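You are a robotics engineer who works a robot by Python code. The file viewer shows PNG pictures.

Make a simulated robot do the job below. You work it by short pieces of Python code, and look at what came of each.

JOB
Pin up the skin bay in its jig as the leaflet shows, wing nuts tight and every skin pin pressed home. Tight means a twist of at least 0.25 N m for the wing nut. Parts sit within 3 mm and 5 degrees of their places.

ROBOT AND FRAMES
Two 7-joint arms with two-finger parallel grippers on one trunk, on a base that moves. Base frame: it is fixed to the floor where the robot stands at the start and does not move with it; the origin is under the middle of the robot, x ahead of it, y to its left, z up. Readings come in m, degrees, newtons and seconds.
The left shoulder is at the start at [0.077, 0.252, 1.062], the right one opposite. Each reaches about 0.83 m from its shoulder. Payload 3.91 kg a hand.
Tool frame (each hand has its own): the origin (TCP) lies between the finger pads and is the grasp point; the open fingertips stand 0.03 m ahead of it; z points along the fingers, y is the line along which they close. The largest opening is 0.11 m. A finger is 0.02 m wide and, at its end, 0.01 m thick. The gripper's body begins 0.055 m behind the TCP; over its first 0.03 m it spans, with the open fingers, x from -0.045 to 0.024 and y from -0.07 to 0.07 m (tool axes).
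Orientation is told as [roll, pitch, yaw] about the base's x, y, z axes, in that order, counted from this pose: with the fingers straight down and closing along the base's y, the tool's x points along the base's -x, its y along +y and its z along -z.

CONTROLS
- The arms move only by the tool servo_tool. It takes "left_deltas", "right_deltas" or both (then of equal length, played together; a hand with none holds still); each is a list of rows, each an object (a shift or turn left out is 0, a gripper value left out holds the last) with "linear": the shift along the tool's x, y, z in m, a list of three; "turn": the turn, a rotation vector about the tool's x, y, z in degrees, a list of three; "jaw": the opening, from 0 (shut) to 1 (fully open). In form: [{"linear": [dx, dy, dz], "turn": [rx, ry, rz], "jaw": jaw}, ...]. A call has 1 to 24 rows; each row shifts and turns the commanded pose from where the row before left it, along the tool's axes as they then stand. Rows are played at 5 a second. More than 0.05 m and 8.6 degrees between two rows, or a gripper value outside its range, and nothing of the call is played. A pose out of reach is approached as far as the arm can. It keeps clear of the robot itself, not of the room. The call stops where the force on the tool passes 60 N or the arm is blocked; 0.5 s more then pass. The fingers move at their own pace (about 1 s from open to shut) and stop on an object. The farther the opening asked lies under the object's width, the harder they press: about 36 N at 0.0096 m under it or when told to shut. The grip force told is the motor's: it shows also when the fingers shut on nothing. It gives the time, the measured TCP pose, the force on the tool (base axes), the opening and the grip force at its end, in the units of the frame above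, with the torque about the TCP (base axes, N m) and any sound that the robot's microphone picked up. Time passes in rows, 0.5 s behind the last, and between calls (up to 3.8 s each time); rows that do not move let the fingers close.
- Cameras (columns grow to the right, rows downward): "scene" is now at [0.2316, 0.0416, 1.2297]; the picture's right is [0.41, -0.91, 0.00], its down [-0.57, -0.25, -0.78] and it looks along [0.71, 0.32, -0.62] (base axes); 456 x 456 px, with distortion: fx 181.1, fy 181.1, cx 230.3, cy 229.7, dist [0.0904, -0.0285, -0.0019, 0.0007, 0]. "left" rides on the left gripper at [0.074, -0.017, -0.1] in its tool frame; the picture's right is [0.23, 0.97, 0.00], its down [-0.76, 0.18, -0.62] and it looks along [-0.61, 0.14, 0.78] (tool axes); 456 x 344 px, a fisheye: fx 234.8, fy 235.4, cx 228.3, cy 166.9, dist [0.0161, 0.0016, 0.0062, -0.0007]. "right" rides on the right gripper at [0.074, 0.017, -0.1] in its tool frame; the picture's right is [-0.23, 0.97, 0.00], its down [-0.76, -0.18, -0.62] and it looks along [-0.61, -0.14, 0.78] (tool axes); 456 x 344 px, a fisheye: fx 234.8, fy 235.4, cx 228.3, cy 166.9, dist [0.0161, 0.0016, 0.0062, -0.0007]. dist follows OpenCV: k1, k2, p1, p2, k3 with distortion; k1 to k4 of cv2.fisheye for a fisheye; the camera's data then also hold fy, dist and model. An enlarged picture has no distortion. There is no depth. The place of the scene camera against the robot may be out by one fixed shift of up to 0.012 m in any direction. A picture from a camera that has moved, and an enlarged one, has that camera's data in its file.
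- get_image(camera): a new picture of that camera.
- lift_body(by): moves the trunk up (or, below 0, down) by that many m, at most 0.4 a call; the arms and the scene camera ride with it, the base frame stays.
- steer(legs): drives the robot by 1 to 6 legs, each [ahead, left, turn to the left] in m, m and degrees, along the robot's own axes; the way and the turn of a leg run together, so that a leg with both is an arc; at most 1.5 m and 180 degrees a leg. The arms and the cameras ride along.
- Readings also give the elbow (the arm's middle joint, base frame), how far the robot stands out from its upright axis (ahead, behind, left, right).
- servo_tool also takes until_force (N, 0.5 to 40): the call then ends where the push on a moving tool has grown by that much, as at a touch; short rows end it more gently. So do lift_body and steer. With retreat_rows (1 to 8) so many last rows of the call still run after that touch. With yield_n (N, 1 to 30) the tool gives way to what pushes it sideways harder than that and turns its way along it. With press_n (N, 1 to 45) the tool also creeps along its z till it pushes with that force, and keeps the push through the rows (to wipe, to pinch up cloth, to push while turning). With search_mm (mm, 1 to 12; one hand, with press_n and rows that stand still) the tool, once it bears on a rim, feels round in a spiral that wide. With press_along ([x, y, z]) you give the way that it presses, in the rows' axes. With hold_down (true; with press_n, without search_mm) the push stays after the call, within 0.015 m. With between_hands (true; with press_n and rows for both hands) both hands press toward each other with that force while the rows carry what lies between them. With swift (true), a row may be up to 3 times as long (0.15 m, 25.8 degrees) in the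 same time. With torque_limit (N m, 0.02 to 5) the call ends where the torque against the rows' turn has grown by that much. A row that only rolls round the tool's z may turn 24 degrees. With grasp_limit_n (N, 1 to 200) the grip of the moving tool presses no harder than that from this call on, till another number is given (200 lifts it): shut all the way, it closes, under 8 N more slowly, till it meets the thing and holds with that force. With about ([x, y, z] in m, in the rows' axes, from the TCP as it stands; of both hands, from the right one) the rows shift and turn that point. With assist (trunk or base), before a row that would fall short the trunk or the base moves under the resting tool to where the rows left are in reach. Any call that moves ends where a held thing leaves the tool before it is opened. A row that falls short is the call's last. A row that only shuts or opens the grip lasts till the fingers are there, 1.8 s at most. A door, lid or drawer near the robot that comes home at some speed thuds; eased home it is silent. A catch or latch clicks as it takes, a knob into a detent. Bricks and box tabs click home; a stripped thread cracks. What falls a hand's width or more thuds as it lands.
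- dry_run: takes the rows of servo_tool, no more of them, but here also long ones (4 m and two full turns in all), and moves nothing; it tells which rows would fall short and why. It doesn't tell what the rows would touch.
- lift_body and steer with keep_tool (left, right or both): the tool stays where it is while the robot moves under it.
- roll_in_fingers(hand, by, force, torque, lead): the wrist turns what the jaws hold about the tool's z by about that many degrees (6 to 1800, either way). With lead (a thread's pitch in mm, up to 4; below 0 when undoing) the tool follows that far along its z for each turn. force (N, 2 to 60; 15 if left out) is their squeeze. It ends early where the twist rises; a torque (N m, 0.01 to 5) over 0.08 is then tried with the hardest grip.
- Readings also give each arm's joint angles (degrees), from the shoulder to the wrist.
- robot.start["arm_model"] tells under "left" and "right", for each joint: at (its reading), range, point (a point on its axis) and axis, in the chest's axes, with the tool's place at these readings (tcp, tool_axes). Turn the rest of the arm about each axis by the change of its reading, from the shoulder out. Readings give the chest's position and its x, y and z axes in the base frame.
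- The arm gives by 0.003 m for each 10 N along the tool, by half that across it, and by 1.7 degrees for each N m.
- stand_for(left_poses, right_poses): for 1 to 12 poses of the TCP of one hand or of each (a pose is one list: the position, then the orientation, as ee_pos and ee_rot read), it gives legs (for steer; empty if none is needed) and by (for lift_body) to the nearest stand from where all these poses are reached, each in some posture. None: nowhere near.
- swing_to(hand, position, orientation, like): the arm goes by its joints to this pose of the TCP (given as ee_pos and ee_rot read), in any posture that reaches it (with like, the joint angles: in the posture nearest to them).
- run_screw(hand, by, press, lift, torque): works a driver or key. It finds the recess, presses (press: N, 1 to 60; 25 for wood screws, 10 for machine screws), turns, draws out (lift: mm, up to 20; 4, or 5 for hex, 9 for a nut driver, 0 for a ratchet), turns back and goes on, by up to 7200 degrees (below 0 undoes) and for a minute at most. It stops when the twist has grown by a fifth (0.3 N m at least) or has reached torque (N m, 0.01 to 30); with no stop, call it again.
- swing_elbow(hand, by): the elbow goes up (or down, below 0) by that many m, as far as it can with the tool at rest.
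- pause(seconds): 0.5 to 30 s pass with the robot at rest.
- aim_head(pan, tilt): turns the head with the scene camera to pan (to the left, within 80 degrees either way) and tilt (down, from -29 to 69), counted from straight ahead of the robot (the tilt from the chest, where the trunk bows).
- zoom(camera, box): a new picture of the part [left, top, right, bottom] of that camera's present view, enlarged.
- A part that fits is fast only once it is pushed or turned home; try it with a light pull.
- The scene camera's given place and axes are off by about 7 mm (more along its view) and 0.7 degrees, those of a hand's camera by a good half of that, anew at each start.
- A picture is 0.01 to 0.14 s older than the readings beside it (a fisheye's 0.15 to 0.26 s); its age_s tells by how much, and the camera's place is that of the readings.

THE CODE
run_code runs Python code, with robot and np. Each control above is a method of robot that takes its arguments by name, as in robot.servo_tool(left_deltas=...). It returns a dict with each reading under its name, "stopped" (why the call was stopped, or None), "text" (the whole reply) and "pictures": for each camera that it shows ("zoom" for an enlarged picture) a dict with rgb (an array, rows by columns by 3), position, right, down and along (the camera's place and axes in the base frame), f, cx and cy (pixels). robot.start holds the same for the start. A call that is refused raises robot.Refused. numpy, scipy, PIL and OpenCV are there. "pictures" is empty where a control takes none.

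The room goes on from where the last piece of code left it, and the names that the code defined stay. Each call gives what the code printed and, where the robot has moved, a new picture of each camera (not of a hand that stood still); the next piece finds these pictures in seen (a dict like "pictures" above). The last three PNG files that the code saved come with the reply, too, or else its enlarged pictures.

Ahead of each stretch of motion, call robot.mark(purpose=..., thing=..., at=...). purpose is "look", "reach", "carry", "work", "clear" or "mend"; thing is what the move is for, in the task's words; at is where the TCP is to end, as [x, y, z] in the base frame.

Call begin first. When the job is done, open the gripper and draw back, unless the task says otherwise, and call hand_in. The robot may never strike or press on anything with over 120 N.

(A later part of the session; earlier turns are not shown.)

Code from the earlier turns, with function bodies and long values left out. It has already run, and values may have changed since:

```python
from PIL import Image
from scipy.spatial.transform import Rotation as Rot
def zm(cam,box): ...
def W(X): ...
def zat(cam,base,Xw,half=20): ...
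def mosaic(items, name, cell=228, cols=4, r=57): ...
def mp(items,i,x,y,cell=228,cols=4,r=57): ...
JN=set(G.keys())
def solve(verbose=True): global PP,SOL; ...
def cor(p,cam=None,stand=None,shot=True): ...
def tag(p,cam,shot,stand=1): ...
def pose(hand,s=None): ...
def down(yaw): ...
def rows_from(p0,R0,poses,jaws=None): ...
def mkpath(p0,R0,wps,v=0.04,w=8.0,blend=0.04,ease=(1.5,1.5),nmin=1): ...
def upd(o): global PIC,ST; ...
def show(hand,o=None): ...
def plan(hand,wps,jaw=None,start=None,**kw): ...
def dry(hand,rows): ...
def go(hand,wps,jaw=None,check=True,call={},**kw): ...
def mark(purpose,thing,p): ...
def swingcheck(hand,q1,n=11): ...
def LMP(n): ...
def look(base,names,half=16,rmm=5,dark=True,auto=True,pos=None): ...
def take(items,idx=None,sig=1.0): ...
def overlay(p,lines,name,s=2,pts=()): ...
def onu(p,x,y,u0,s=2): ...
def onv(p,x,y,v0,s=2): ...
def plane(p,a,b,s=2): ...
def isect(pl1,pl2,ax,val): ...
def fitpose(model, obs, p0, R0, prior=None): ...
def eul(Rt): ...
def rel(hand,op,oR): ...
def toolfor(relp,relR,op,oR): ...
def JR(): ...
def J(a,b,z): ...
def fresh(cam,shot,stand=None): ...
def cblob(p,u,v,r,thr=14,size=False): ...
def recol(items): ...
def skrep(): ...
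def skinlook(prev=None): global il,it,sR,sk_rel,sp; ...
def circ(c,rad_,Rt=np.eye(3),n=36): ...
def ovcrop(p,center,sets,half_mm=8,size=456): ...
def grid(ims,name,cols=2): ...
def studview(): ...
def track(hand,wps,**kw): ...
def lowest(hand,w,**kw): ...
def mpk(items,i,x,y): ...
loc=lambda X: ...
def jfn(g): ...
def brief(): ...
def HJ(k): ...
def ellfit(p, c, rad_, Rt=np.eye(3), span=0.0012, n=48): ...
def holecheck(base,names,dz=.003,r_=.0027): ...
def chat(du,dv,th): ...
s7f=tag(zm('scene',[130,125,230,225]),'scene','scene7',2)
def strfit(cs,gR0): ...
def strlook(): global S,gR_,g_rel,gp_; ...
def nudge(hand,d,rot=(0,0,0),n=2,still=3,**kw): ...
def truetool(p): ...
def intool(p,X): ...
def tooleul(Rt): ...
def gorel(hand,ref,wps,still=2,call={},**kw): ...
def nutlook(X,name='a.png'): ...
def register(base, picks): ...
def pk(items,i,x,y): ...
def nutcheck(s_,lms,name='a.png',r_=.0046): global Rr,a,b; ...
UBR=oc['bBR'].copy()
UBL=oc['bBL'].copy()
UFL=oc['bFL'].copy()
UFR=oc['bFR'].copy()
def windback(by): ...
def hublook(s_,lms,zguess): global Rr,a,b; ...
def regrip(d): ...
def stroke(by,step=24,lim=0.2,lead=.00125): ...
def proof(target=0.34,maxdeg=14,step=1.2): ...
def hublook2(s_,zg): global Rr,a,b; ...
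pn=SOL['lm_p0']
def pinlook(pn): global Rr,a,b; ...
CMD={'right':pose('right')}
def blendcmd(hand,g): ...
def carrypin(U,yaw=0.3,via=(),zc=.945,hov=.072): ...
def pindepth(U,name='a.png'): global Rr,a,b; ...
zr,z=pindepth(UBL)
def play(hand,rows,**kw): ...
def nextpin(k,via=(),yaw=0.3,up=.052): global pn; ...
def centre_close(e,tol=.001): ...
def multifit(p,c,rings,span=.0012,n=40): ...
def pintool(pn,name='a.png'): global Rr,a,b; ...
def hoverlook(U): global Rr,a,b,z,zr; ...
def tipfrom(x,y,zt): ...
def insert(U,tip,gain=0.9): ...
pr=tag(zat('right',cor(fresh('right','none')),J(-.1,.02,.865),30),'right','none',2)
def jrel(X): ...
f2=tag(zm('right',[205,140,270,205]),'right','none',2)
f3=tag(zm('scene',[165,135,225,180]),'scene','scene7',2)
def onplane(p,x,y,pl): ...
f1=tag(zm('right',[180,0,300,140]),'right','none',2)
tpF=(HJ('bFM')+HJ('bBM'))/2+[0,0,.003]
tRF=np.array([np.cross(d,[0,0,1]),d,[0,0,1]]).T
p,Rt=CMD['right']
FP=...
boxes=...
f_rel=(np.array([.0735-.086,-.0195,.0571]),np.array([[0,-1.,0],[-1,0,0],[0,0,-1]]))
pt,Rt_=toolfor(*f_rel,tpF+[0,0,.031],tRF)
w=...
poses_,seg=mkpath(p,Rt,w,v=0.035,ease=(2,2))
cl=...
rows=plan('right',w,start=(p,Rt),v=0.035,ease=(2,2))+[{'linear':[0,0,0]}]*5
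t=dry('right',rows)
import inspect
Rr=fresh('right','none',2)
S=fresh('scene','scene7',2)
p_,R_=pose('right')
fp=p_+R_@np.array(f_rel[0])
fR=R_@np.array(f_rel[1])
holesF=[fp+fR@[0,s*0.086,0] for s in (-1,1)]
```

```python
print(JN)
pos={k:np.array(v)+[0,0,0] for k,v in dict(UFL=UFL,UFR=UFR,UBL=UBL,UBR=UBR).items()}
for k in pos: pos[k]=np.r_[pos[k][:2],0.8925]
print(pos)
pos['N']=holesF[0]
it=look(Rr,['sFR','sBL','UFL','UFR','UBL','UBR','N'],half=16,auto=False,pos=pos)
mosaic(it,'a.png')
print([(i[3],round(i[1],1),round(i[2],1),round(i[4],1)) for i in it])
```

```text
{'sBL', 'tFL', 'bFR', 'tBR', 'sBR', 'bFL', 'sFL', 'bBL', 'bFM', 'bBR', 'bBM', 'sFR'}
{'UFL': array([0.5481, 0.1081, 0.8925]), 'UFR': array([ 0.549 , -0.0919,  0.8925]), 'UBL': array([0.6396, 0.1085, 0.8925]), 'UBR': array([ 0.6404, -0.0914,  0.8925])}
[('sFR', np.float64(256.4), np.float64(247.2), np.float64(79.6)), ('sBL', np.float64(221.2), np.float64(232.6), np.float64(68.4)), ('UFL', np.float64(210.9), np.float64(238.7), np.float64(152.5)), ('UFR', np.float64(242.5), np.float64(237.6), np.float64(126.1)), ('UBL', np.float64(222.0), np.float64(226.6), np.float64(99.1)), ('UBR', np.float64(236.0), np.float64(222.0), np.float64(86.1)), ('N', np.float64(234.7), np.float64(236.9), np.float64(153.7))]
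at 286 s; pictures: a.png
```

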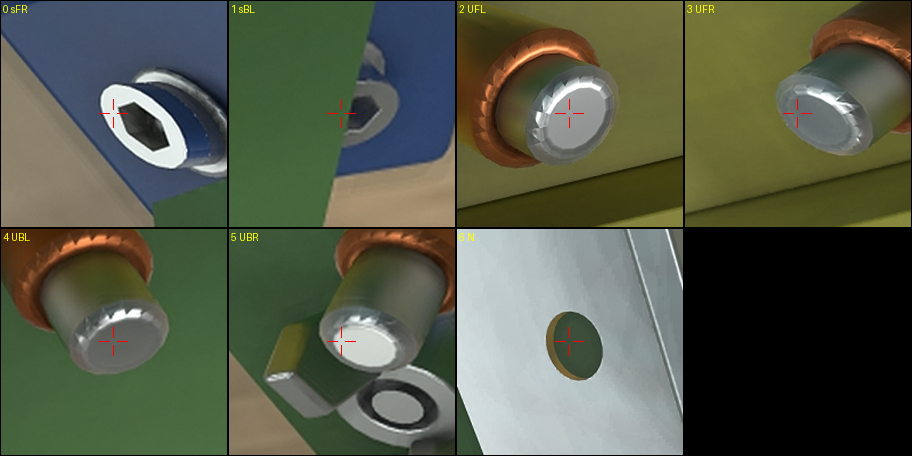

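```python
picks=[pk(it,0,143,126),pk(it,1,357,113)]
for i,(x,y) in zip((2,3,4,5),((579,118),(825,124),(122,346),(362,347))):
    p,u,v=mp(it,i,x,y); picks.append((p,u,v,pos[it[i][3]]))
register(Rr,picks)
tp_,tR_=truetool(Rr)
print('true tool',tp_,np.degrees(Rot.from_matrix(tR_@R_.T).as_rotvec()), 'reading',p_)
fp=tp_+tR_@np.array(f_rel[0]); fR=tR_@np.array(f_rel[1])
holesF=[fp+fR@[0,s*0.086,0] for s in (-1,1)]
print(np.round((holesF[0]-HJ('bFM'))*1000,1),np.round((holesF[1]-HJ('bBM'))*1000,1))
pN=it[6][0]; pN['shot']=Rr['shot']
c,s=ellfit(pN,holesF[0],.0029); print(c,s,np.round((c-HJ('bFM'))*1000,1))
ovcrop(pN,c,[(circ(c,.0029),(0,255,255))],6).save('a.png')
```

```text
shot [-1.05 -0.69  0.53] [-0.08 -0.05 -0.15] res [0.27 0.23 0.24 0.38 0.31 0.35]
true tool [0.5815 0.0286 0.9386] [-0.0293  0.1432 -0.0043] reading [0.5822 0.0293 0.9384]
[-0.1  0.7 34. ] [-0.2  1.  34.2]
[0.5081 0.0084 0.8815] 70.0 [-0.1  0.6 34. ]
at 286 s; pictures: a.png
```

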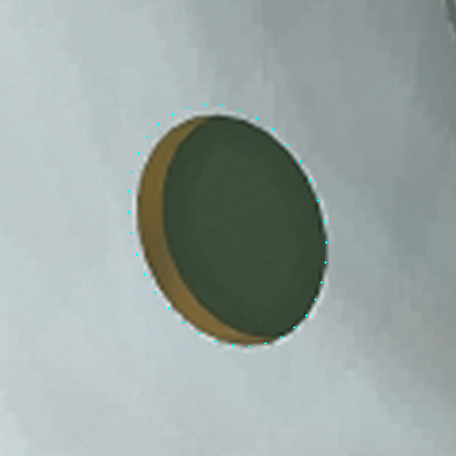

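```python
mark('carry','frame',[0.5822,0.0286,0.9074])
p0,R0=pose('right')
dz=np.cumsum([.002,.003,.003,.003,.003,.003,.003,.003,.002,.002,.001,.001,.0007,.0007,.0007,.0007,.0007,.0007])
poses=[(p0+np.array([0.0001,-0.0007*min(1,(i+1)/2),-d]),R0) for i,d in enumerate(dz)]
rows=rows_from(p0,R0,poses)
o=play('right',rows,until_force=3)
print(pose('right')[0], o['stopped'], W(o['right_ft_force']), W(o['right_ft_torque']) if 'right_ft_torque' in o else o.keys())
```

```text
right t 290.1 pos [0.5818 0.0279 0.9094] rot [-0.1 -0.2  0.4] F [ 0.  -1.1  0.3] M [-0.01  0.07 -0.01] gap 0.0024 grip 35.9 q [123.  26. -85. 128.  94. -94. 117.] stopped stopped in row 16 (right hand): the force on the tool changed by as much as was asked; the commanded pose now lies on the row's line, as far along as the tool got
    ["right joints allow a turn about the tool's z of: [50.0, -280.0]", "stopped in row 16 (right hand): the force on the tool changed by as much as was asked; the commanded pose now lies on the row's line, as far along as the tool got"]
[0.5818 0.0279 0.9094] stopped in row 16 (right hand): the force on the tool changed by as much as was asked; the commanded pose now lies on the row's line, as far along as the tool got [ 0.048  -1.0619  0.3   ] dict_keys(['stopped', 'text', 'time_s', 'left_ee_pos', 'left_ee_rot', 'left_ft_force', 'left_moment', 'left_finger_gap', 'left_grasp_force', 'left_joint angles', 'left_elbow', 'right_ee_pos', 'right_ee_rot', 'right_ft_force', 'right_moment', 'right_finger_gap', 'right_grasp_force', 'right_joint angles', 'right_elbow', "right joints allow a turn about the tool's z of", 'trunk travel left (down, up)', 'robot x, y, heading', 'stands out', 'chest position', 'chest axes', 'head pan, tilt', 'stopped in row 16 (right hand)', 'pictures'])
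at 290 s; pictures: scene, right
```

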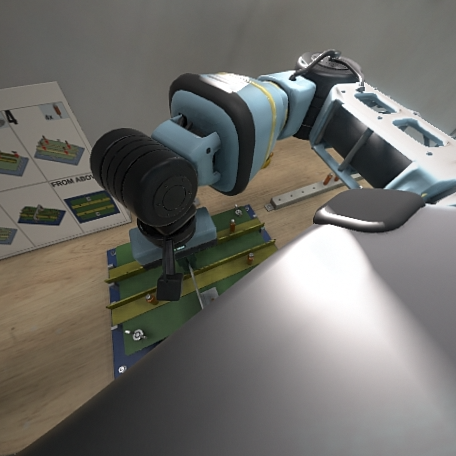

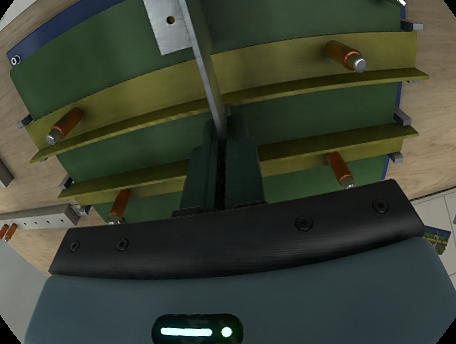

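```python
Rr=fresh('right','none',2)
p_,R_=pose('right')
fp=p_+R_@np.array(f_rel[0]); fR=R_@np.array(f_rel[1])
holesF=[fp+fR@[0,s*0.086,0] for s in (-1,1)]
pos['N']=holesF[0]
it=look(Rr,['sFR','sBL','UFL','UFR','UBL','UBR','N'],half=16,auto=False,pos=pos)
mosaic(it,'a.png')
print(holesF)
pz=zm('right',[120,0,260,140]); Image.fromarray(pz['rgb']).resize((912,912),Image.LANCZOS).save('b.png')
```

```text
[array([0.5087, 0.0078, 0.8521]), array([0.6807, 0.009 , 0.8527])]
at 290 s; pictures: a.png, b.png
```

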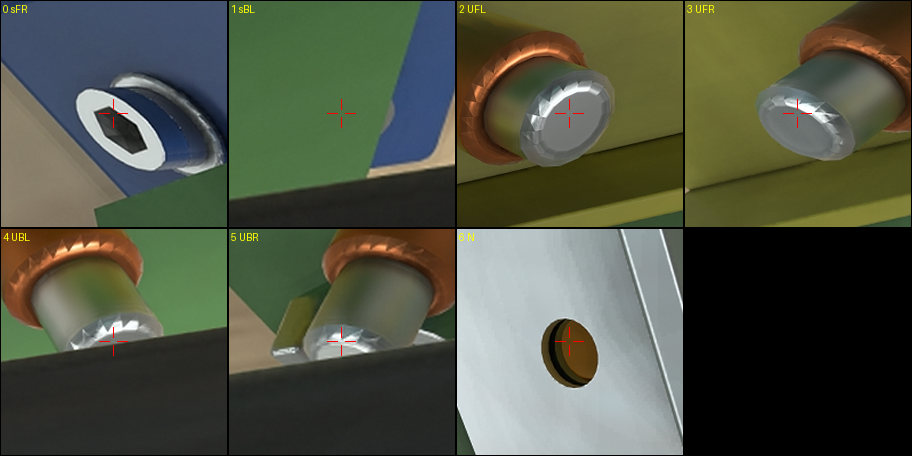

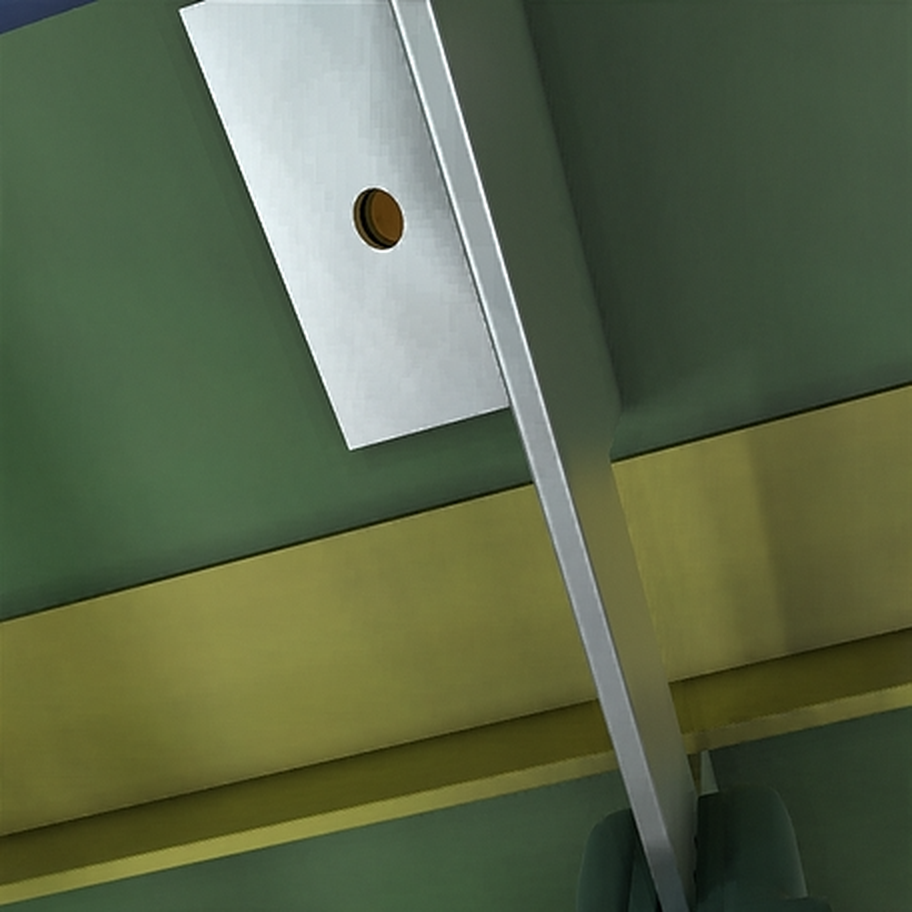

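```python
picks=[pk(it,0,120,129)]
for i,(x,y) in zip((2,3),((573,128),(801,130))):
    p,u,v=mp(it,i,x,y); picks.append((p,u,v,pos[it[i][3]]))
register(Rr,picks)
tp_,tR_=truetool(Rr)
print('true tool',tp_,np.degrees(Rot.from_matrix(tR_@R_.T).as_rotvec()), 'reading',p_)
pN=tag(zat('right',cor(Rr),holesF[0],8),'right',Rr['shot'],2)
for z in (0.8505,0.8515,0.8525):
    c,s=ellfit(pN,np.r_[holesF[0][:2],z],.0029); print(z,c,s,np.round((c-HJ('bFM'))*1000,1))
c,s=ellfit(pN,np.r_[holesF[0][:2],.852],.0029)
im1=ovcrop(pN,c,[],5)
im2=ovcrop(pN,c,[(circ(c,.0029),(0,255,255)),(circ(c-[0,0,.003],.0029),(255,0,255)),(circ(HJ('bFM'),.0027),(255,0,0))],5)
M=Image.new('RGB',(912,456));M.paste(im1,(0,0));M.paste(im2,(456,0));M.save('a.png')
```

```text
shot [-1.07 -0.01 -0.9 ] [-0.05  0.06 -0.05] res [0.05 0.02 0.1 ]
true tool [0.5815 0.0278 0.9092] [-0.0694  0.1916  0.0886] reading [0.5818 0.0279 0.9094]
0.8505 [0.5081 0.0071 0.8505] 70.0 [-0.2 -0.6  3. ]
0.8515 [0.5081 0.0074 0.8515] 70.0 [-0.2 -0.3  4. ]
0.8525 [0.5081 0.0077 0.8525] 70.0 [-0.2 -0.1  5. ]
at 290 s; pictures: a.png
```

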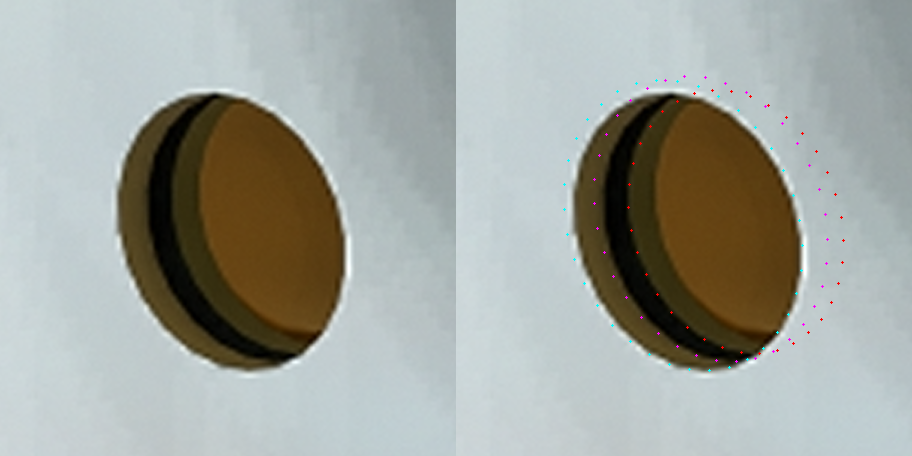

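```python
p0,R0=pose('right')
poses=[(p0+np.array([0,0.0002*min(1,(i+1)/3),-0.0005*(i+1)]),R0) for i in range(7)]
o=play('right',rows_from(p0,R0,poses),until_force=5)
Rr=fresh('right','none',2)
p_,R_=pose('right')
fp=p_+R_@np.array(f_rel[0]); fR=R_@np.array(f_rel[1])
holesF=[fp+fR@[0,s*0.086,0] for s in (-1,1)]
pN=tag(zat('right',cor(Rr),holesF[0],8),'right',Rr['shot'],2)
c,s=ellfit(pN,holesF[0],.0029)
ovcrop(pN,c,[],5).save('a.png'); print(holesF,c)
```

```text
right t 291.9 pos [0.5819 0.028  0.9094] rot [-0.1 -0.2  0.4] F [-0.3 -1.  -0.1] M [0.   0.04 0.01] gap 0.0024 grip 36.4 q [123.  26. -85. 128.  94. -94. 117.] stopped stopped in row 6 (right hand): the force on the tool changed by as much as was asked; the commanded pose now lies on the row's line, as far along as the tool got
    ["right joints allow a turn about the tool's z of: [50.0, -280.0]", "stopped in row 6 (right hand): the force on the tool changed by as much as was asked; the commanded pose now lies on the row's line, as far along as the tool got"]
[array([0.5087, 0.0079, 0.8521]), array([0.6807, 0.0091, 0.8527])] [0.5094 0.0073 0.8521]
at 292 s; pictures: scene, a.png
```

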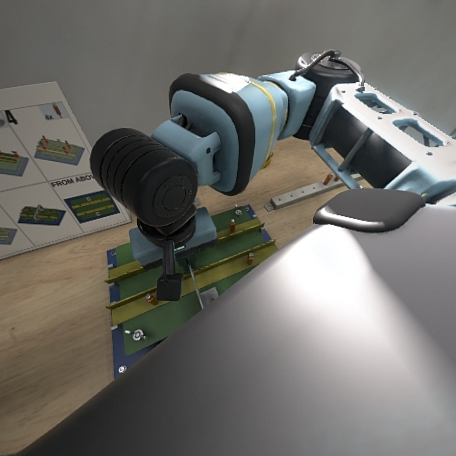

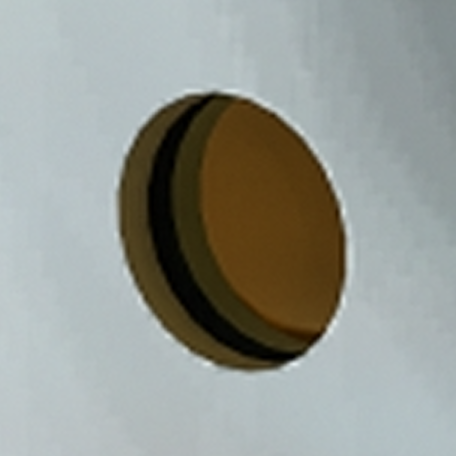

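```python
def findpics(o,path,depth=0,seen_=set()):
    out=[]
    if id(o) in seen_ or depth>3: return out
    if isinstance(o,dict):
        if 'rgb' in o and 'position' in o: return [(path,o)]
        for k,v in list(o.items()): out+=findpics(v,f'{path}[{k!r}]',depth+1)
    elif isinstance(o,(list,tuple)) and len(o)<60:
        for k,v in enumerate(o): out+=findpics(v,f'{path}[{k}]',depth+1)
    return out
allp=[]
for k,v in list(globals().items()):
    if k.startswith('_') or k in('allp',): continue
    allp+=findpics(v,k)
ids=set();AP=[]
for n,p in allp:
    if id(p) in ids: continue
    ids.add(id(p));AP.append((n,p))
print(len(AP))
for n,p in AP: print(n,p.get('cam'),np.round(W(p['position']),3),round(p['f']))
```

```text
146
seen['scene'] None [0.431 0.006 1.21 ] 181
seen['right'] None [0.508 0.045 1.01 ] 235
seen['left'] None [0.492 0.4   1.102] 235
S0 scene [ 0.207 -0.112  1.23 ] 181
L0 left [ 0.353 -0.062  1.11 ] 235
sa scene [ 0.207 -0.112  1.23 ] 436
la left [ 0.353 -0.062  1.11 ] 314
lb left [ 0.353 -0.062  1.11 ] 596
S1 scene [ 0.237 -0.     1.224] 181
L1 left [0.315 0.172 1.11 ] 235
R1 right [ 0.252 -0.148  1.159] 235
s1j scene [ 0.237 -0.     1.224] 482
l1j left [0.315 0.172 1.11 ] 265
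r1j right [ 0.252 -0.148  1.159] 334
r1s right [ 0.252 -0.148  1.159] 404
ZS['bFR'] scene [ 0.237 -0.     1.224] 2077
ZS['bFL'] scene [ 0.237 -0.     1.224] 2077
ZS['bFM'] scene [ 0.237 -0.     1.224] 2067
ZS['bBR'] scene [ 0.237 -0.     1.224] 2067
ZS['bBL'] scene [ 0.237 -0.     1.224] 2067
ZS['bBM'] scene [ 0.237 -0.     1.224] 2067
ZS['sFL'] scene [ 0.237 -0.     1.224] 2102
ZS['sFR'] scene [ 0.237 -0.     1.224] 2096
ZS['sBL'] scene [ 0.237 -0.     1.224] 2072
ZS['sBR'] scene [ 0.237 -0.     1.224] 2072
ZS['tFL'] scene [ 0.237 -0.     1.224] 2087
ZS['tBR'] scene [ 0.237 -0.     1.224] 2072
ZL['bFR'] left [0.315 0.172 1.11 ] 1367
ZL['bFL'] left [0.315 0.172 1.11 ] 1701
ZL['bFM'] left [0.315 0.172 1.11 ] 1701
ZL['bBR'] left [0.315 0.172 1.11 ] 1496
ZL['sFL'] left [0.315 0.172 1.11 ] 1701
ZL['sFR'] left [0.315 0.172 1.11 ] 945
ZL['tFL'] left [0.315 0.172 1.11 ] 1701
ZL['tBR'] left [0.315 0.172 1.11 ] 1332
ZR['bFR'] right [ 0.252 -0.148  1.159] 1701
ZR['bFL'] right [ 0.252 -0.148  1.159] 1616
ZR['sFL'] right [ 0.252 -0.148  1.159] 1161
ZR['sFR'] right [ 0.252 -0.148  1.159] 1701
ZR['tFL'] right [ 0.252 -0.148  1.159] 1334
p right [0.508 0.045 1.01 ] 1701
s0k scene [ 0.207 -0.112  1.23 ] 432
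st['pictures']['scene'] None [ 0.237 -0.     1.224] 181
FT[('left', 1)][0] left [0.315 0.172 1.11 ] 1701
FT[('left', -1)][0] left [0.315 0.172 1.11 ] 1701
FT[('right', 1)][0] right [ 0.252 -0.148  1.159] 1701
FT[('right', -1)][0] right [ 0.252 -0.148  1.159] 1701
s1k scene [ 0.237 -0.     1.224] 616
l1k left [0.315 0.172 1.11 ] 466
l1s left [0.315 0.172 1.11 ] 426
s1s scene [ 0.237 -0.     1.224] 598
s1f scene [ 0.237 -0.     1.224] 1040
s1r scene [ 0.237 -0.     1.224] 837
S2 scene [ 0.237 -0.     1.224] 181
R2 right [ 0.291 -0.554  0.907] 235
s2n scene [ 0.237 -0.     1.224] 2058
r2n right [ 0.291 -0.554  0.907] 993
r2p right [ 0.291 -0.554  0.907] 445
i1[0][0] right [0.49  0.214 1.022] 1701
i1[1][0] right [0.49  0.214 1.022] 1701
i1[2][0] right [0.49  0.214 1.022] 1701
i2[0][0] right [ 0.617 -0.206  1.069] 1701
i2[1][0] right [ 0.617 -0.206  1.069] 1701
i2[2][0] right [ 0.617 -0.206  1.069] 1701
i2[3][0] right [ 0.617 -0.206  1.069] 1701
i2[4][0] right [ 0.617 -0.206  1.069] 1517
i3[0][0] right [ 0.617 -0.206  1.069] 1698
i3[1][0] right [ 0.617 -0.206  1.069] 1701
i3[2][0] scene [ 0.236 -0.     1.228] 2492
i4[0][0] right [ 0.291 -0.554  0.907] 1701
i4[1][0] right [ 0.291 -0.554  0.907] 1701
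i4[2][0] right [ 0.291 -0.554  0.907] 1701
i4[3][0] right [ 0.291 -0.554  0.907] 1701
i4[4][0] right [ 0.291 -0.554  0.907] 1701
i4[5][0] right [ 0.291 -0.554  0.907] 1701
r3 right [ 0.289 -0.539  0.811] 396
r3b right [ 0.289 -0.539  0.811] 1691
r3c right [ 0.289 -0.539  0.811] 1701
pb scene [ 0.381 -0.007  1.203] 2492
S scene [0.431 0.006 1.21 ] 181
it[0][0] right [0.508 0.045 1.01 ] 979
it[1][0] right [0.508 0.045 1.01 ] 1701
it[2][0] right [0.508 0.045 1.01 ] 1701
it[4][0] right [0.508 0.045 1.01 ] 1701
it[5][0] right [0.508 0.045 1.01 ] 1701
it[6][0] right [0.508 0.045 1.01 ] 1701
L left [ 0.584 -0.065  1.   ] 235
il[0][0] left [0.315 0.172 1.11 ] 1701
il[1][0] left [0.315 0.172 1.11 ] 1701
il[2][0] left [0.315 0.172 1.11 ] 1701
il[3][0] left [0.315 0.172 1.11 ] 1701
ic[0][0] scene [ 0.238 -0.     1.223] 2492
ic[1][0] scene [ 0.238 -0.     1.223] 2492
ic[2][0] left [0.316 0.173 1.109] 1701
ic[3][0] left [0.316 0.173 1.109] 1154
R4 right [ 0.617 -0.206  1.069] 235
al[0][0] scene [0.435 0.007 1.204] 2492
al[1][0] scene [0.435 0.007 1.204] 2492
al[2][0] scene [0.435 0.007 1.204] 2492
al[3][0] scene [0.435 0.007 1.204] 2492
al[4][0] right [ 0.602 -0.065  0.998] 1701
al[5][0] scene [0.435 0.007 1.204] 2492
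al[6][0] right [ 0.602 -0.065  0.998] 1701
al[7][0] right [ 0.602 -0.065  0.998] 1701
al[8][0] scene [0.435 0.007 1.204] 2492
al[9][0] scene [0.435 0.007 1.204] 2492
oh[0][0] scene [ 0.237 -0.     1.225] 2492
oh[1][0] scene [ 0.237 -0.     1.225] 2492
oh[2][0] left [0.315 0.172 1.11 ] 1701
oh[3][0] left [0.315 0.172 1.11 ] 1701
e1 left [0.315 0.172 1.11 ] 1701
i0[0][0] scene [0.436 0.007 1.2  ] 2492
i0[1][0] scene [0.436 0.007 1.2  ] 2492
i0[2][0] scene [0.436 0.007 1.2  ] 2492
i0[3][0] scene [0.436 0.007 1.2  ] 2492
i0[4][0] scene [0.436 0.007 1.2  ] 2492
i0[5][0] scene [0.436 0.007 1.2  ] 2492
i0[6][0] scene [0.436 0.007 1.2  ] 2492
i0[7][0] scene [0.436 0.007 1.2  ] 2492
i0[8][0] scene [0.436 0.007 1.2  ] 2492
i0[9][0] scene [0.436 0.007 1.2  ] 2492
ia[0][0] scene [0.436 0.007 1.202] 2492
ia[1][0] scene [0.436 0.007 1.202] 2492
lz left [ 0.584 -0.065  1.   ] 569
kl left [ 0.586 -0.065  0.985] 347
kr right [ 0.617 -0.206  1.069] 243
R7 right [ 0.668 -0.289  1.046] 235
s7f scene [0.436 0.007 1.2  ] 845
s7n scene [0.436 0.007 1.2  ] 1894
s8n scene [0.436 0.007 1.2  ] 1894
R8 right [ 0.602 -0.065  0.998] 235
ea scene [0.436 0.007 1.202] 2492
eb scene [0.436 0.007 1.202] 2492
R9 right [ 0.769 -0.561  0.994] 235
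r9n right [ 0.769 -0.561  0.994] 1701
r9m right [ 0.769 -0.561  0.994] 1509
Rr right [0.508 0.045 1.01 ] 235
zr right [ 0.472 -0.077  1.023] 1701
z2 right [ 0.625 -0.257  0.962] 1701
pf scene [ 0.381 -0.007  1.203] 2492
pr right [ 0.475 -0.075  0.989] 575
f1 right [ 0.944 -0.133  0.961] 596
f2 right [ 0.942 -0.133  1.02 ] 1622
f3 scene [0.432 0.006 1.206] 1400
pN right [0.508 0.045 1.01 ] 1701
pz None [0.508 0.045 1.01 ] 564
at 292 s; pictures: none, as the robot has not moved
```

```python
S=fresh('scene','scene7',2)
za=tag(zat('scene',cor(S),[0.52,0.012,0.85],18),'scene','scene7',2)
zb=tag(zat('scene',cor(S),[0.56,0.028,0.865],22),'scene','scene7',2)
M=Image.new('RGB',(912,912))
for i,p in enumerate([zr,pr,za,zb]): M.paste(Image.fromarray(p['rgb']).resize((456,456),Image.LANCZOS),((i%2)*456,(i//2)*456))
M.save('a.png')
M=Image.new('RGB',(912,912))
for i,p in enumerate([f1,f2,f3,s7f]): M.paste(Image.fromarray(p['rgb']).resize((456,456),Image.LANCZOS),((i%2)*456,(i//2)*456))
M.save('b.png')
```

```text
at 292 s; pictures: a.png, b.png
```

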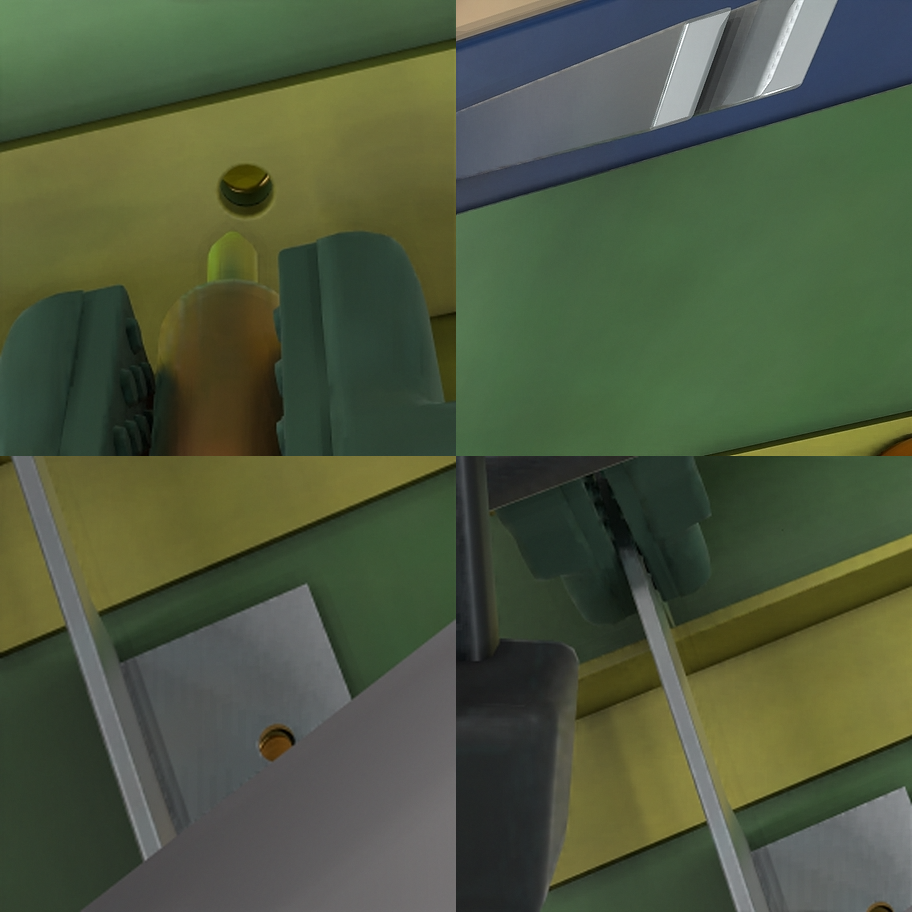

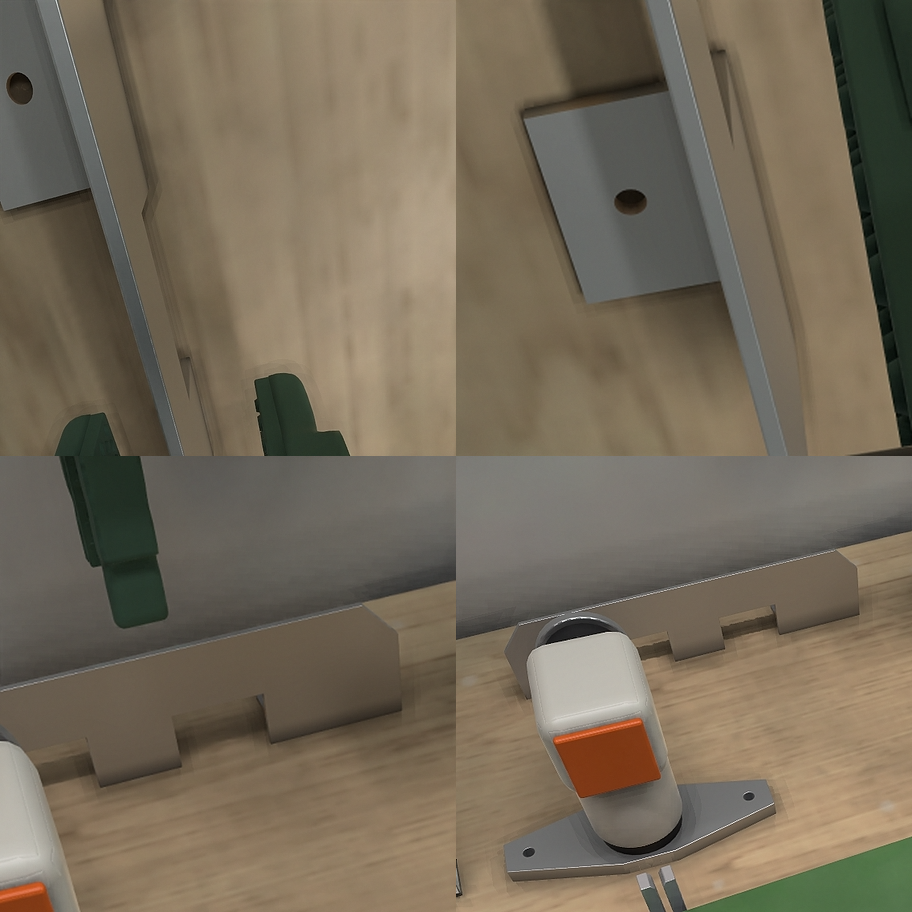

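```python
p4=SOL['lm_p4'];p5=SOL['lm_p5']; UB=HJ('bBM')+[0,0,.003]; UF=HJ('bFM')+[0,0,.003]
p,Rt=CMD['right']
def longdry(wps):
    rows=rows_from(*pose('right'),[(np.array(x[0],float),down(x[1])) for x in wps]); return robot.dry_run(right_deltas=rows)['text']
for yaw in (90.3,75):
    wps=[(p+[0,0,.055],.4),([.64,-.2,.965],yaw/2),(np.r_[p4[:2],.93],yaw),(np.r_[p4[:2],.8605],yaw),(np.r_[p4[:2],.94],yaw),([.68,-.2,.96],yaw),(np.r_[UB[:2],.95],yaw),(UB+[0,0,.038],yaw),(np.r_[UB[:2],.95],yaw),(np.r_[p5[:2],.93],yaw),(np.r_[p5[:2],.8605],yaw),(np.r_[p5[:2],.94],yaw),([.6,-.2,.96],yaw),(np.r_[UF[:2],.95],yaw),(UF+[0,0,.038],yaw)]
    print(yaw,longdry(wps))
    track('right',[(np.array(x[0],float),down(x[1])) for x in wps])
```

```text
90.3 right hand would fall short: row 13, 14, 15 (row 13: joint 4 at its end (1 is at the shoulder); short by 0.013 m and 0.0 degrees; another posture of the arm reaches the last pose; with assist the robot looks for a place from which the rows are in reach)
[0.582 0.028 0.964] [128.  26. -80. 126. 102. -97. 116.] err 0.0 worst 0.0 elbow [ 0.69 -0.26  1.11]
[ 0.64  -0.2    0.965] [ 121.   73.  -71.  137.  104. -103.   35.] err 0.0 worst 0.0 elbow [ 0.56 -0.49  1.08]
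[ 0.703 -0.431  0.93 ] [116. 100. -76. 113.  94. -97. -62.] err 0.0 worst 0.0 elbow [ 0.42 -0.55  1.08]
[ 0.703 -0.431  0.86 ] [111. 100. -84. 114.  90. -85. -62.] err 0.0 worst 0.0 elbow [ 0.42 -0.55  1.08]
[ 0.703 -0.431  0.94 ] [117.  99. -75. 113.  95. -99. -62.] err 0.0 worst 0.0 elbow [ 0.42 -0.55  1.08]
[ 0.68 -0.2   0.96] [ 121.   70.  -73.  129.  100. -103.  -16.] err 0.0 worst 0.0 elbow [ 0.57 -0.48  1.08]
[0.68  0.009 0.95 ] [ 122.   32.  -78.  114.   96. -101.    7.] err 0.0 worst 0.0 elbow [ 0.69 -0.29  1.08]
[0.68  0.009 0.888] [117.  33. -83. 115.  88. -96.   6.] err 0.0 worst 0.0 elbow [ 0.69 -0.3   1.05]
[0.68  0.009 0.95 ] [ 122.   32.  -78.  114.   96. -101.    7.] err 0.0 worst 0.0 elbow [ 0.69 -0.29  1.08]
[ 0.703 -0.471  0.93 ] [117. 102. -77. 108.  93. -97. -69.] err 0.0 worst 0.0 elbow [ 0.41 -0.55  1.08]
[ 0.703 -0.471  0.86 ] [112. 102. -86. 108.  90. -85. -69.] err 0.0 worst 0.0 elbow [ 0.41 -0.55  1.08]
[ 0.703 -0.471  0.94 ] [118. 102. -76. 108.  94. -99. -69.] err 0.0 worst 0.0 elbow [ 0.41 -0.55  1.08]
[ 0.6  -0.2   0.96] [ 125.   75.  -74.  144.  107. -101.   -5.] err 3.3 worst 3.3 elbow [ 0.55 -0.5   1.09]
[0.508 0.008 0.95 ] [152.  23. -99. 139. 111. -71.  35.] err 0.0 worst 14.5 elbow [ 0.66 -0.25  1.23]
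[0.508 0.008 0.888] [ 146.   19. -108.  141.   98.  -67.   40.] err 0.0 worst 0.0 elbow [ 0.67 -0.23  1.2 ]
75 right hand would fall short: row 13, 14, 15 (row 13: joint 4 at its end (1 is at the shoulder); short by 0.013 m and 0.0 degrees; another posture of the arm reaches the last pose; with assist the robot looks for a place from which the rows are in reach)
[0.582 0.028 0.964] [128.  26. -80. 126. 102. -97. 116.] err 0.0 worst 0.0 elbow [ 0.69 -0.26  1.11]
[ 0.64  -0.2    0.965] [ 122.   73.  -71.  137.  104. -103.   43.] err 0.0 worst 0.0 elbow [ 0.56 -0.49  1.08]
[ 0.703 -0.431  0.93 ] [116. 100. -77. 113.  94. -97. -47.] err 0.0 worst 0.0 elbow [ 0.42 -0.55  1.08]
[ 0.703 -0.431  0.86 ] [111. 100. -85. 114.  90. -85. -47.] err 0.0 worst 0.0 elbow [ 0.42 -0.55  1.08]
[ 0.703 -0.431  0.94 ] [117.  99. -75. 113.  95. -99. -46.] err 0.0 worst 0.0 elbow [ 0.42 -0.55  1.08]
[ 0.68 -0.2   0.96] [ 121.   70.  -73.  129.  100. -103.   -0.] err 0.0 worst 0.0 elbow [ 0.57 -0.48  1.08]
[0.68  0.009 0.95 ] [ 123.   32.  -79.  114.   96. -100.   22.] err 0.0 worst 0.0 elbow [ 0.69 -0.29  1.08]
[0.68  0.009 0.888] [117.  33. -83. 115.  88. -96.  22.] err 0.0 worst 0.0 elbow [ 0.69 -0.3   1.05]
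[0.68  0.009 0.95 ] [ 123.   32.  -79.  114.   96. -100.   22.] err 0.0 worst 0.0 elbow [ 0.69 -0.29  1.08]
[ 0.703 -0.471  0.93 ] [117. 102. -78. 108.  93. -97. -54.] err 0.0 worst 0.0 elbow [ 0.41 -0.55  1.08]
[ 0.703 -0.471  0.86 ] [113. 102. -86. 108.  90. -85. -54.] err 0.0 worst 0.0 elbow [ 0.41 -0.55  1.08]
[ 0.703 -0.471  0.94 ] [118. 102. -77. 108.  94. -99. -54.] err 0.0 worst 0.0 elbow [ 0.41 -0.55  1.08]
[ 0.6  -0.2   0.96] [ 126.   75.  -74.  144.  107. -101.   10.] err 3.3 worst 3.3 elbow [ 0.55 -0.5   1.09]
[0.508 0.008 0.95 ] [ 153.   23. -100.  139.  112.  -71.   50.] err 0.0 worst 14.5 elbow [ 0.65 -0.25  1.23]
[0.508 0.008 0.888] [ 147.   19. -108.  141.   98.  -66.   56.] err 0.0 worst 0.0 elbow [ 0.67 -0.23  1.2 ]
at 292 s; pictures: scene
```

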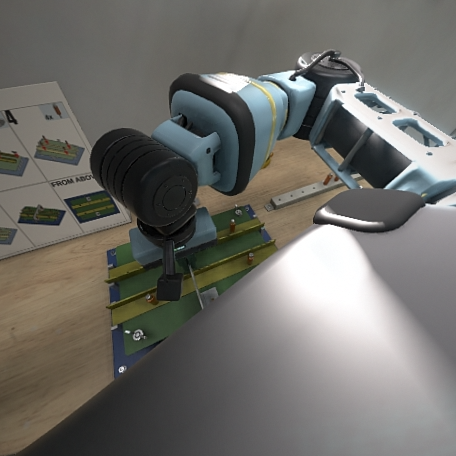

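```python
mark('clear','frame',CMD['right'][0]+[0,0,.052])
e=nextpin(4,via=[([.67,-.19,.965],48)],yaw=90.3)
```

```text
right t 292.4 pos [0.5819 0.028  0.9094] rot [-0.1 -0.2  0.4] F [-0.9 -0.2 -0.5] M [ 0.    0.   -0.02] gap 0.0243 grip 0.0 q [123.  26. -85. 128.  94. -94. 116.] stopped None
    ["right joints allow a turn about the tool's z of: [50.0, -280.0]"]
    off command mm [0. 0. 0.] [-0.07 -0.14  0.07]
22 every row is in reach
right t 296.9 pos [ 0.7025 -0.431   0.8599] rot [ 0.2 -0.1 90.3] F [ 0.1 -0.3 -0.1] M [ 0.01 -0.01  0.03] gap 0.0243 grip 0.1 q [106. 101. -78. 114.  91. -85. -62.] stopped None
    ["right joints allow a turn about the tool's z of: [230.0, -110.0]"]
    off command mm [-0.5  0.  -0.6] [0.1 0.2 0. ]
pin top in tool mm [ 1.66 -1.77 -4.65] model [-0.14 -1.87 -4.65] score 39
at 297 s; pictures: scene, right, a.png
```

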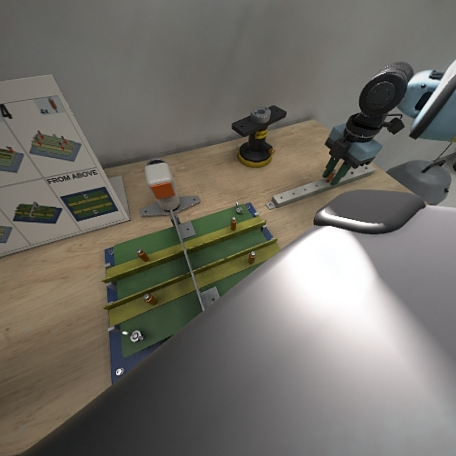

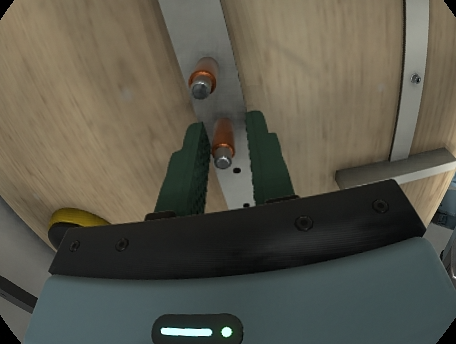

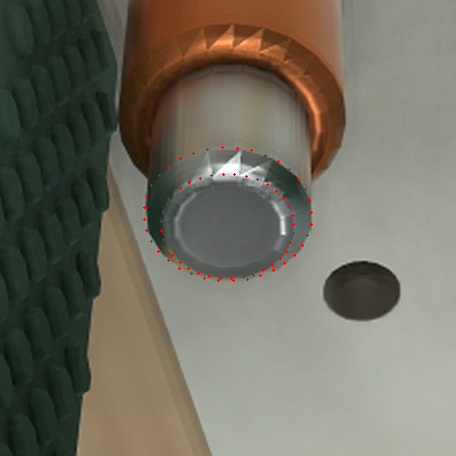

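```python
S=fresh('scene','scene7',2)
it=look(S,['sFL','sBL','sBR','UFL','UFR','UBL','UBR'],half=12,auto=False,pos=pos); mosaic(it,'b.png')
out,ims=holecheck(S,['bFM','bBM'],r_=.0028); grid(ims,'a.png')
za=tag(zat('scene',cor(S),[0.60,0.02,0.86],70),'scene','scene7',2); Image.fromarray(za['rgb']).resize((912,912),Image.LANCZOS).save('c.png')
```

```text
bFM offset mm [ 0.17 -0.57  0.  ] score 66
bBM offset mm [ 0.03 -0.37  0.  ] score 70
at 297 s; pictures: b.png, a.png, c.png
```

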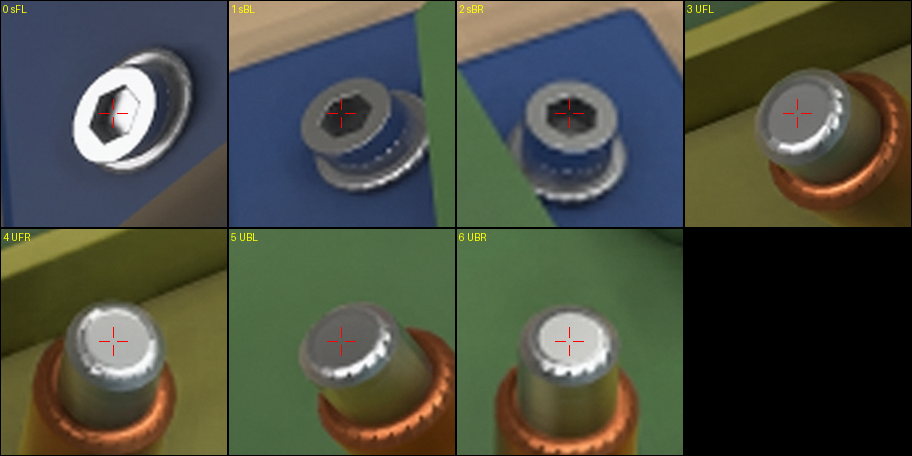

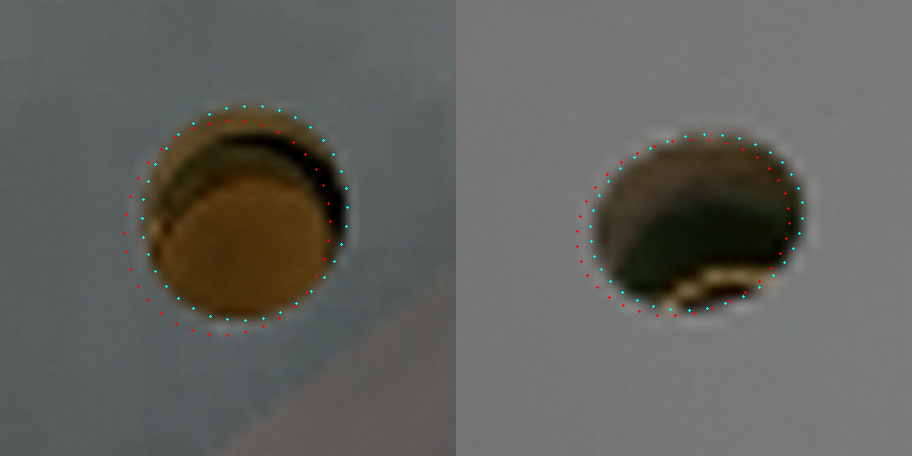

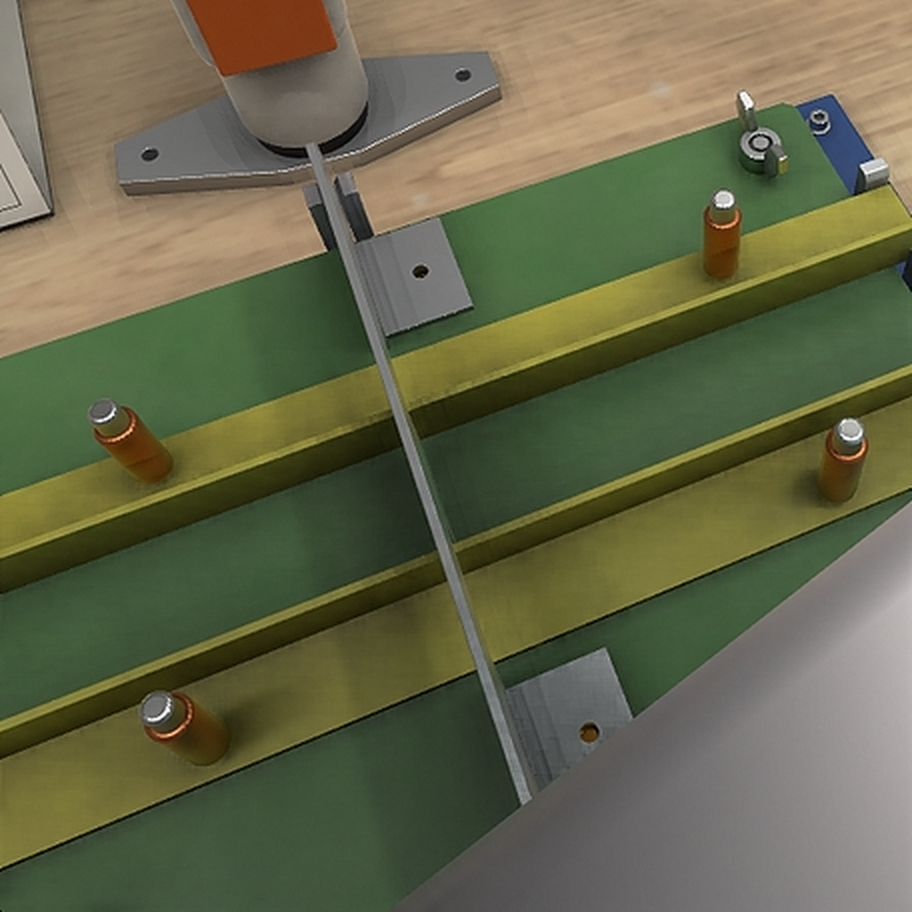

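```python
o=play('right',[{'linear':[.0004,-.0007,0],'jaw':0.02/0.11},{'linear':[.0004,-.0007,0]},{'linear':[0,0,0],'jaw':0.0}])
e=pintool(pn)
```

```text
right t 298.1 pos [ 0.7038 -0.4307  0.8602] rot [ 0.2 -0.1 90.3] F [ 0.3 -0.5  0.2] M [ 0.06  0.   -0.05] gap 0.0114 grip 36.3 q [106. 100. -78. 114.  91. -85. -62.] stopped None
    ["right joints allow a turn about the tool's z of: [230.0, -110.0]"]
    off command mm [-0.4  1.2 -0.1] [0.07 0.14 0.  ]
pin top in tool mm [-0.12  0.04 -2.42] model [-0.76  1.75 -2.41] score 38
at 298 s; pictures: scene, right, a.png
```

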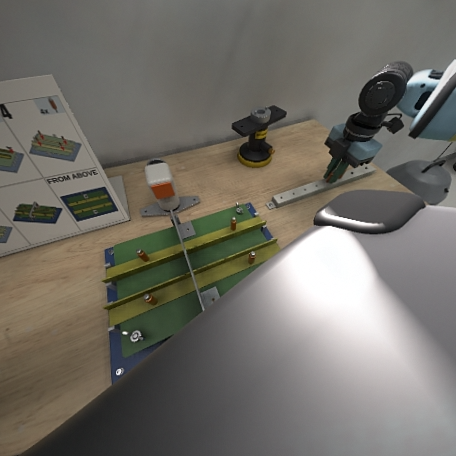

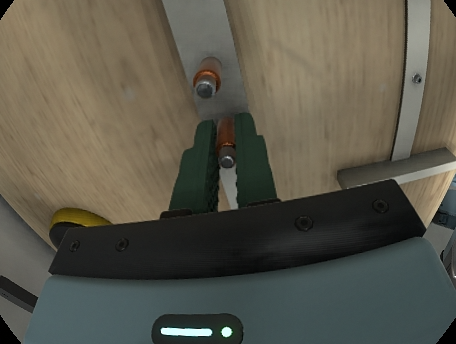

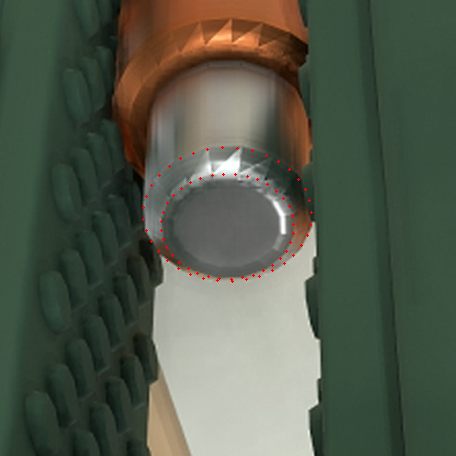

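```python
UB=out['bBM'].copy(); UF=out['bFM'].copy(); print(UB,UF)
o=carrypin(UB,yaw=90.3,via=[([.69,-.19,.958],90.3)],zc=.952)
hoverlook(UB)
```

```text
[0.6803 0.0083 0.8505] [0.5084 0.0072 0.8505]
25 every row is in reach
right t 303.8 pos [0.6803 0.0086 0.9239] rot [ 0.2  0.2 90.2] F [-1.   0.2  0.9] M [0.01 0.   0.  ] gap 0.0114 grip 36.2 q [ 119.   32.  -79.  115.   92. -100.    7.] stopped None
    ["right joints allow a turn about the tool's z of: [160.0, -170.0]"]
    off command mm [-0.   0.3  1.4] [-0.2  0.2 -0.1]
hole score 68.94814
shot [0.12 0.76 0.33] [0.05 0.03 0.  ] res [0.04]
hole in tool [ 0.06 -0.83 71.96] [ 0.06  0.05 90.35]
at 304 s; pictures: scene, right, a.png
```

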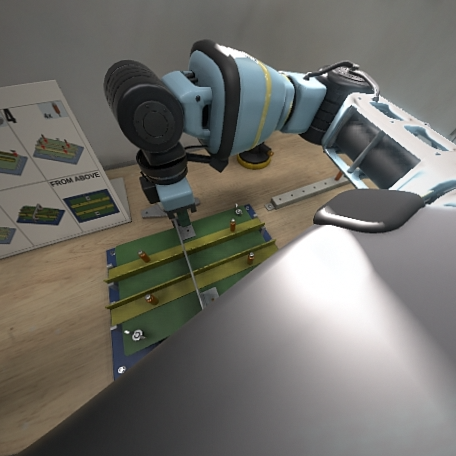

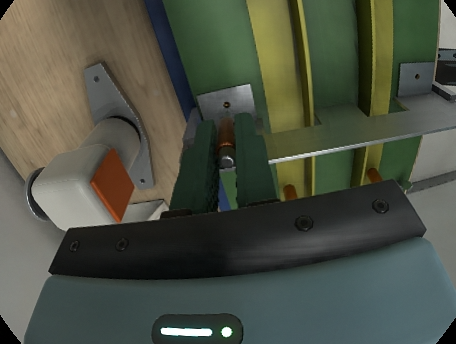

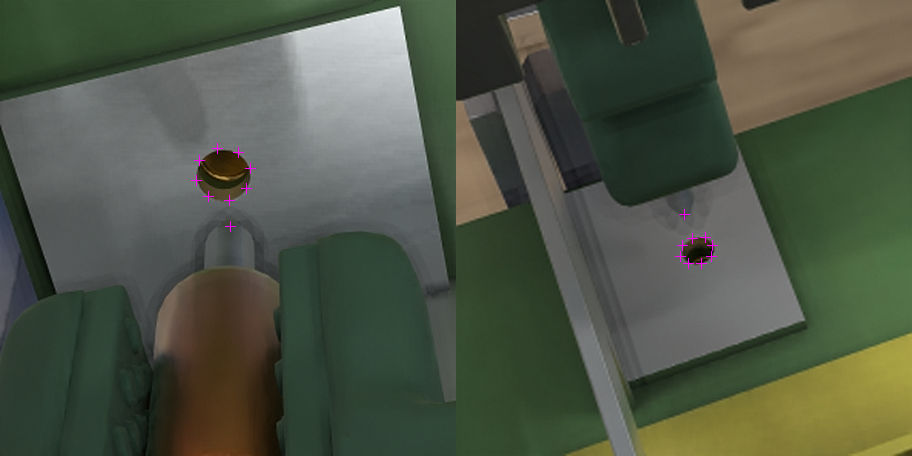

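```python
def enh(p,box,s,lo=None,hi=None):
    A=np.asarray(p['rgb'])[box[1]:box[3],box[0]:box[2]].astype(float); lo,hi=np.percentile(A,[3,99.5]) if lo is None else (lo,hi)
    return Image.fromarray(np.clip((A-lo)/(hi-lo)*255,0,255).astype(np.uint8)).resize(((box[2]-box[0])*s,(box[3]-box[1])*s),Image.BICUBIC)
M=Image.new('RGB',(912,456)); M.paste(enh(zr,(172,170,286,284),4,50,140),(0,0)); M.paste(enh(z,(172,170,286,284),4,50,130),(456,0)); M.save('a.png')
```

```text
at 304 s; pictures: a.png
```

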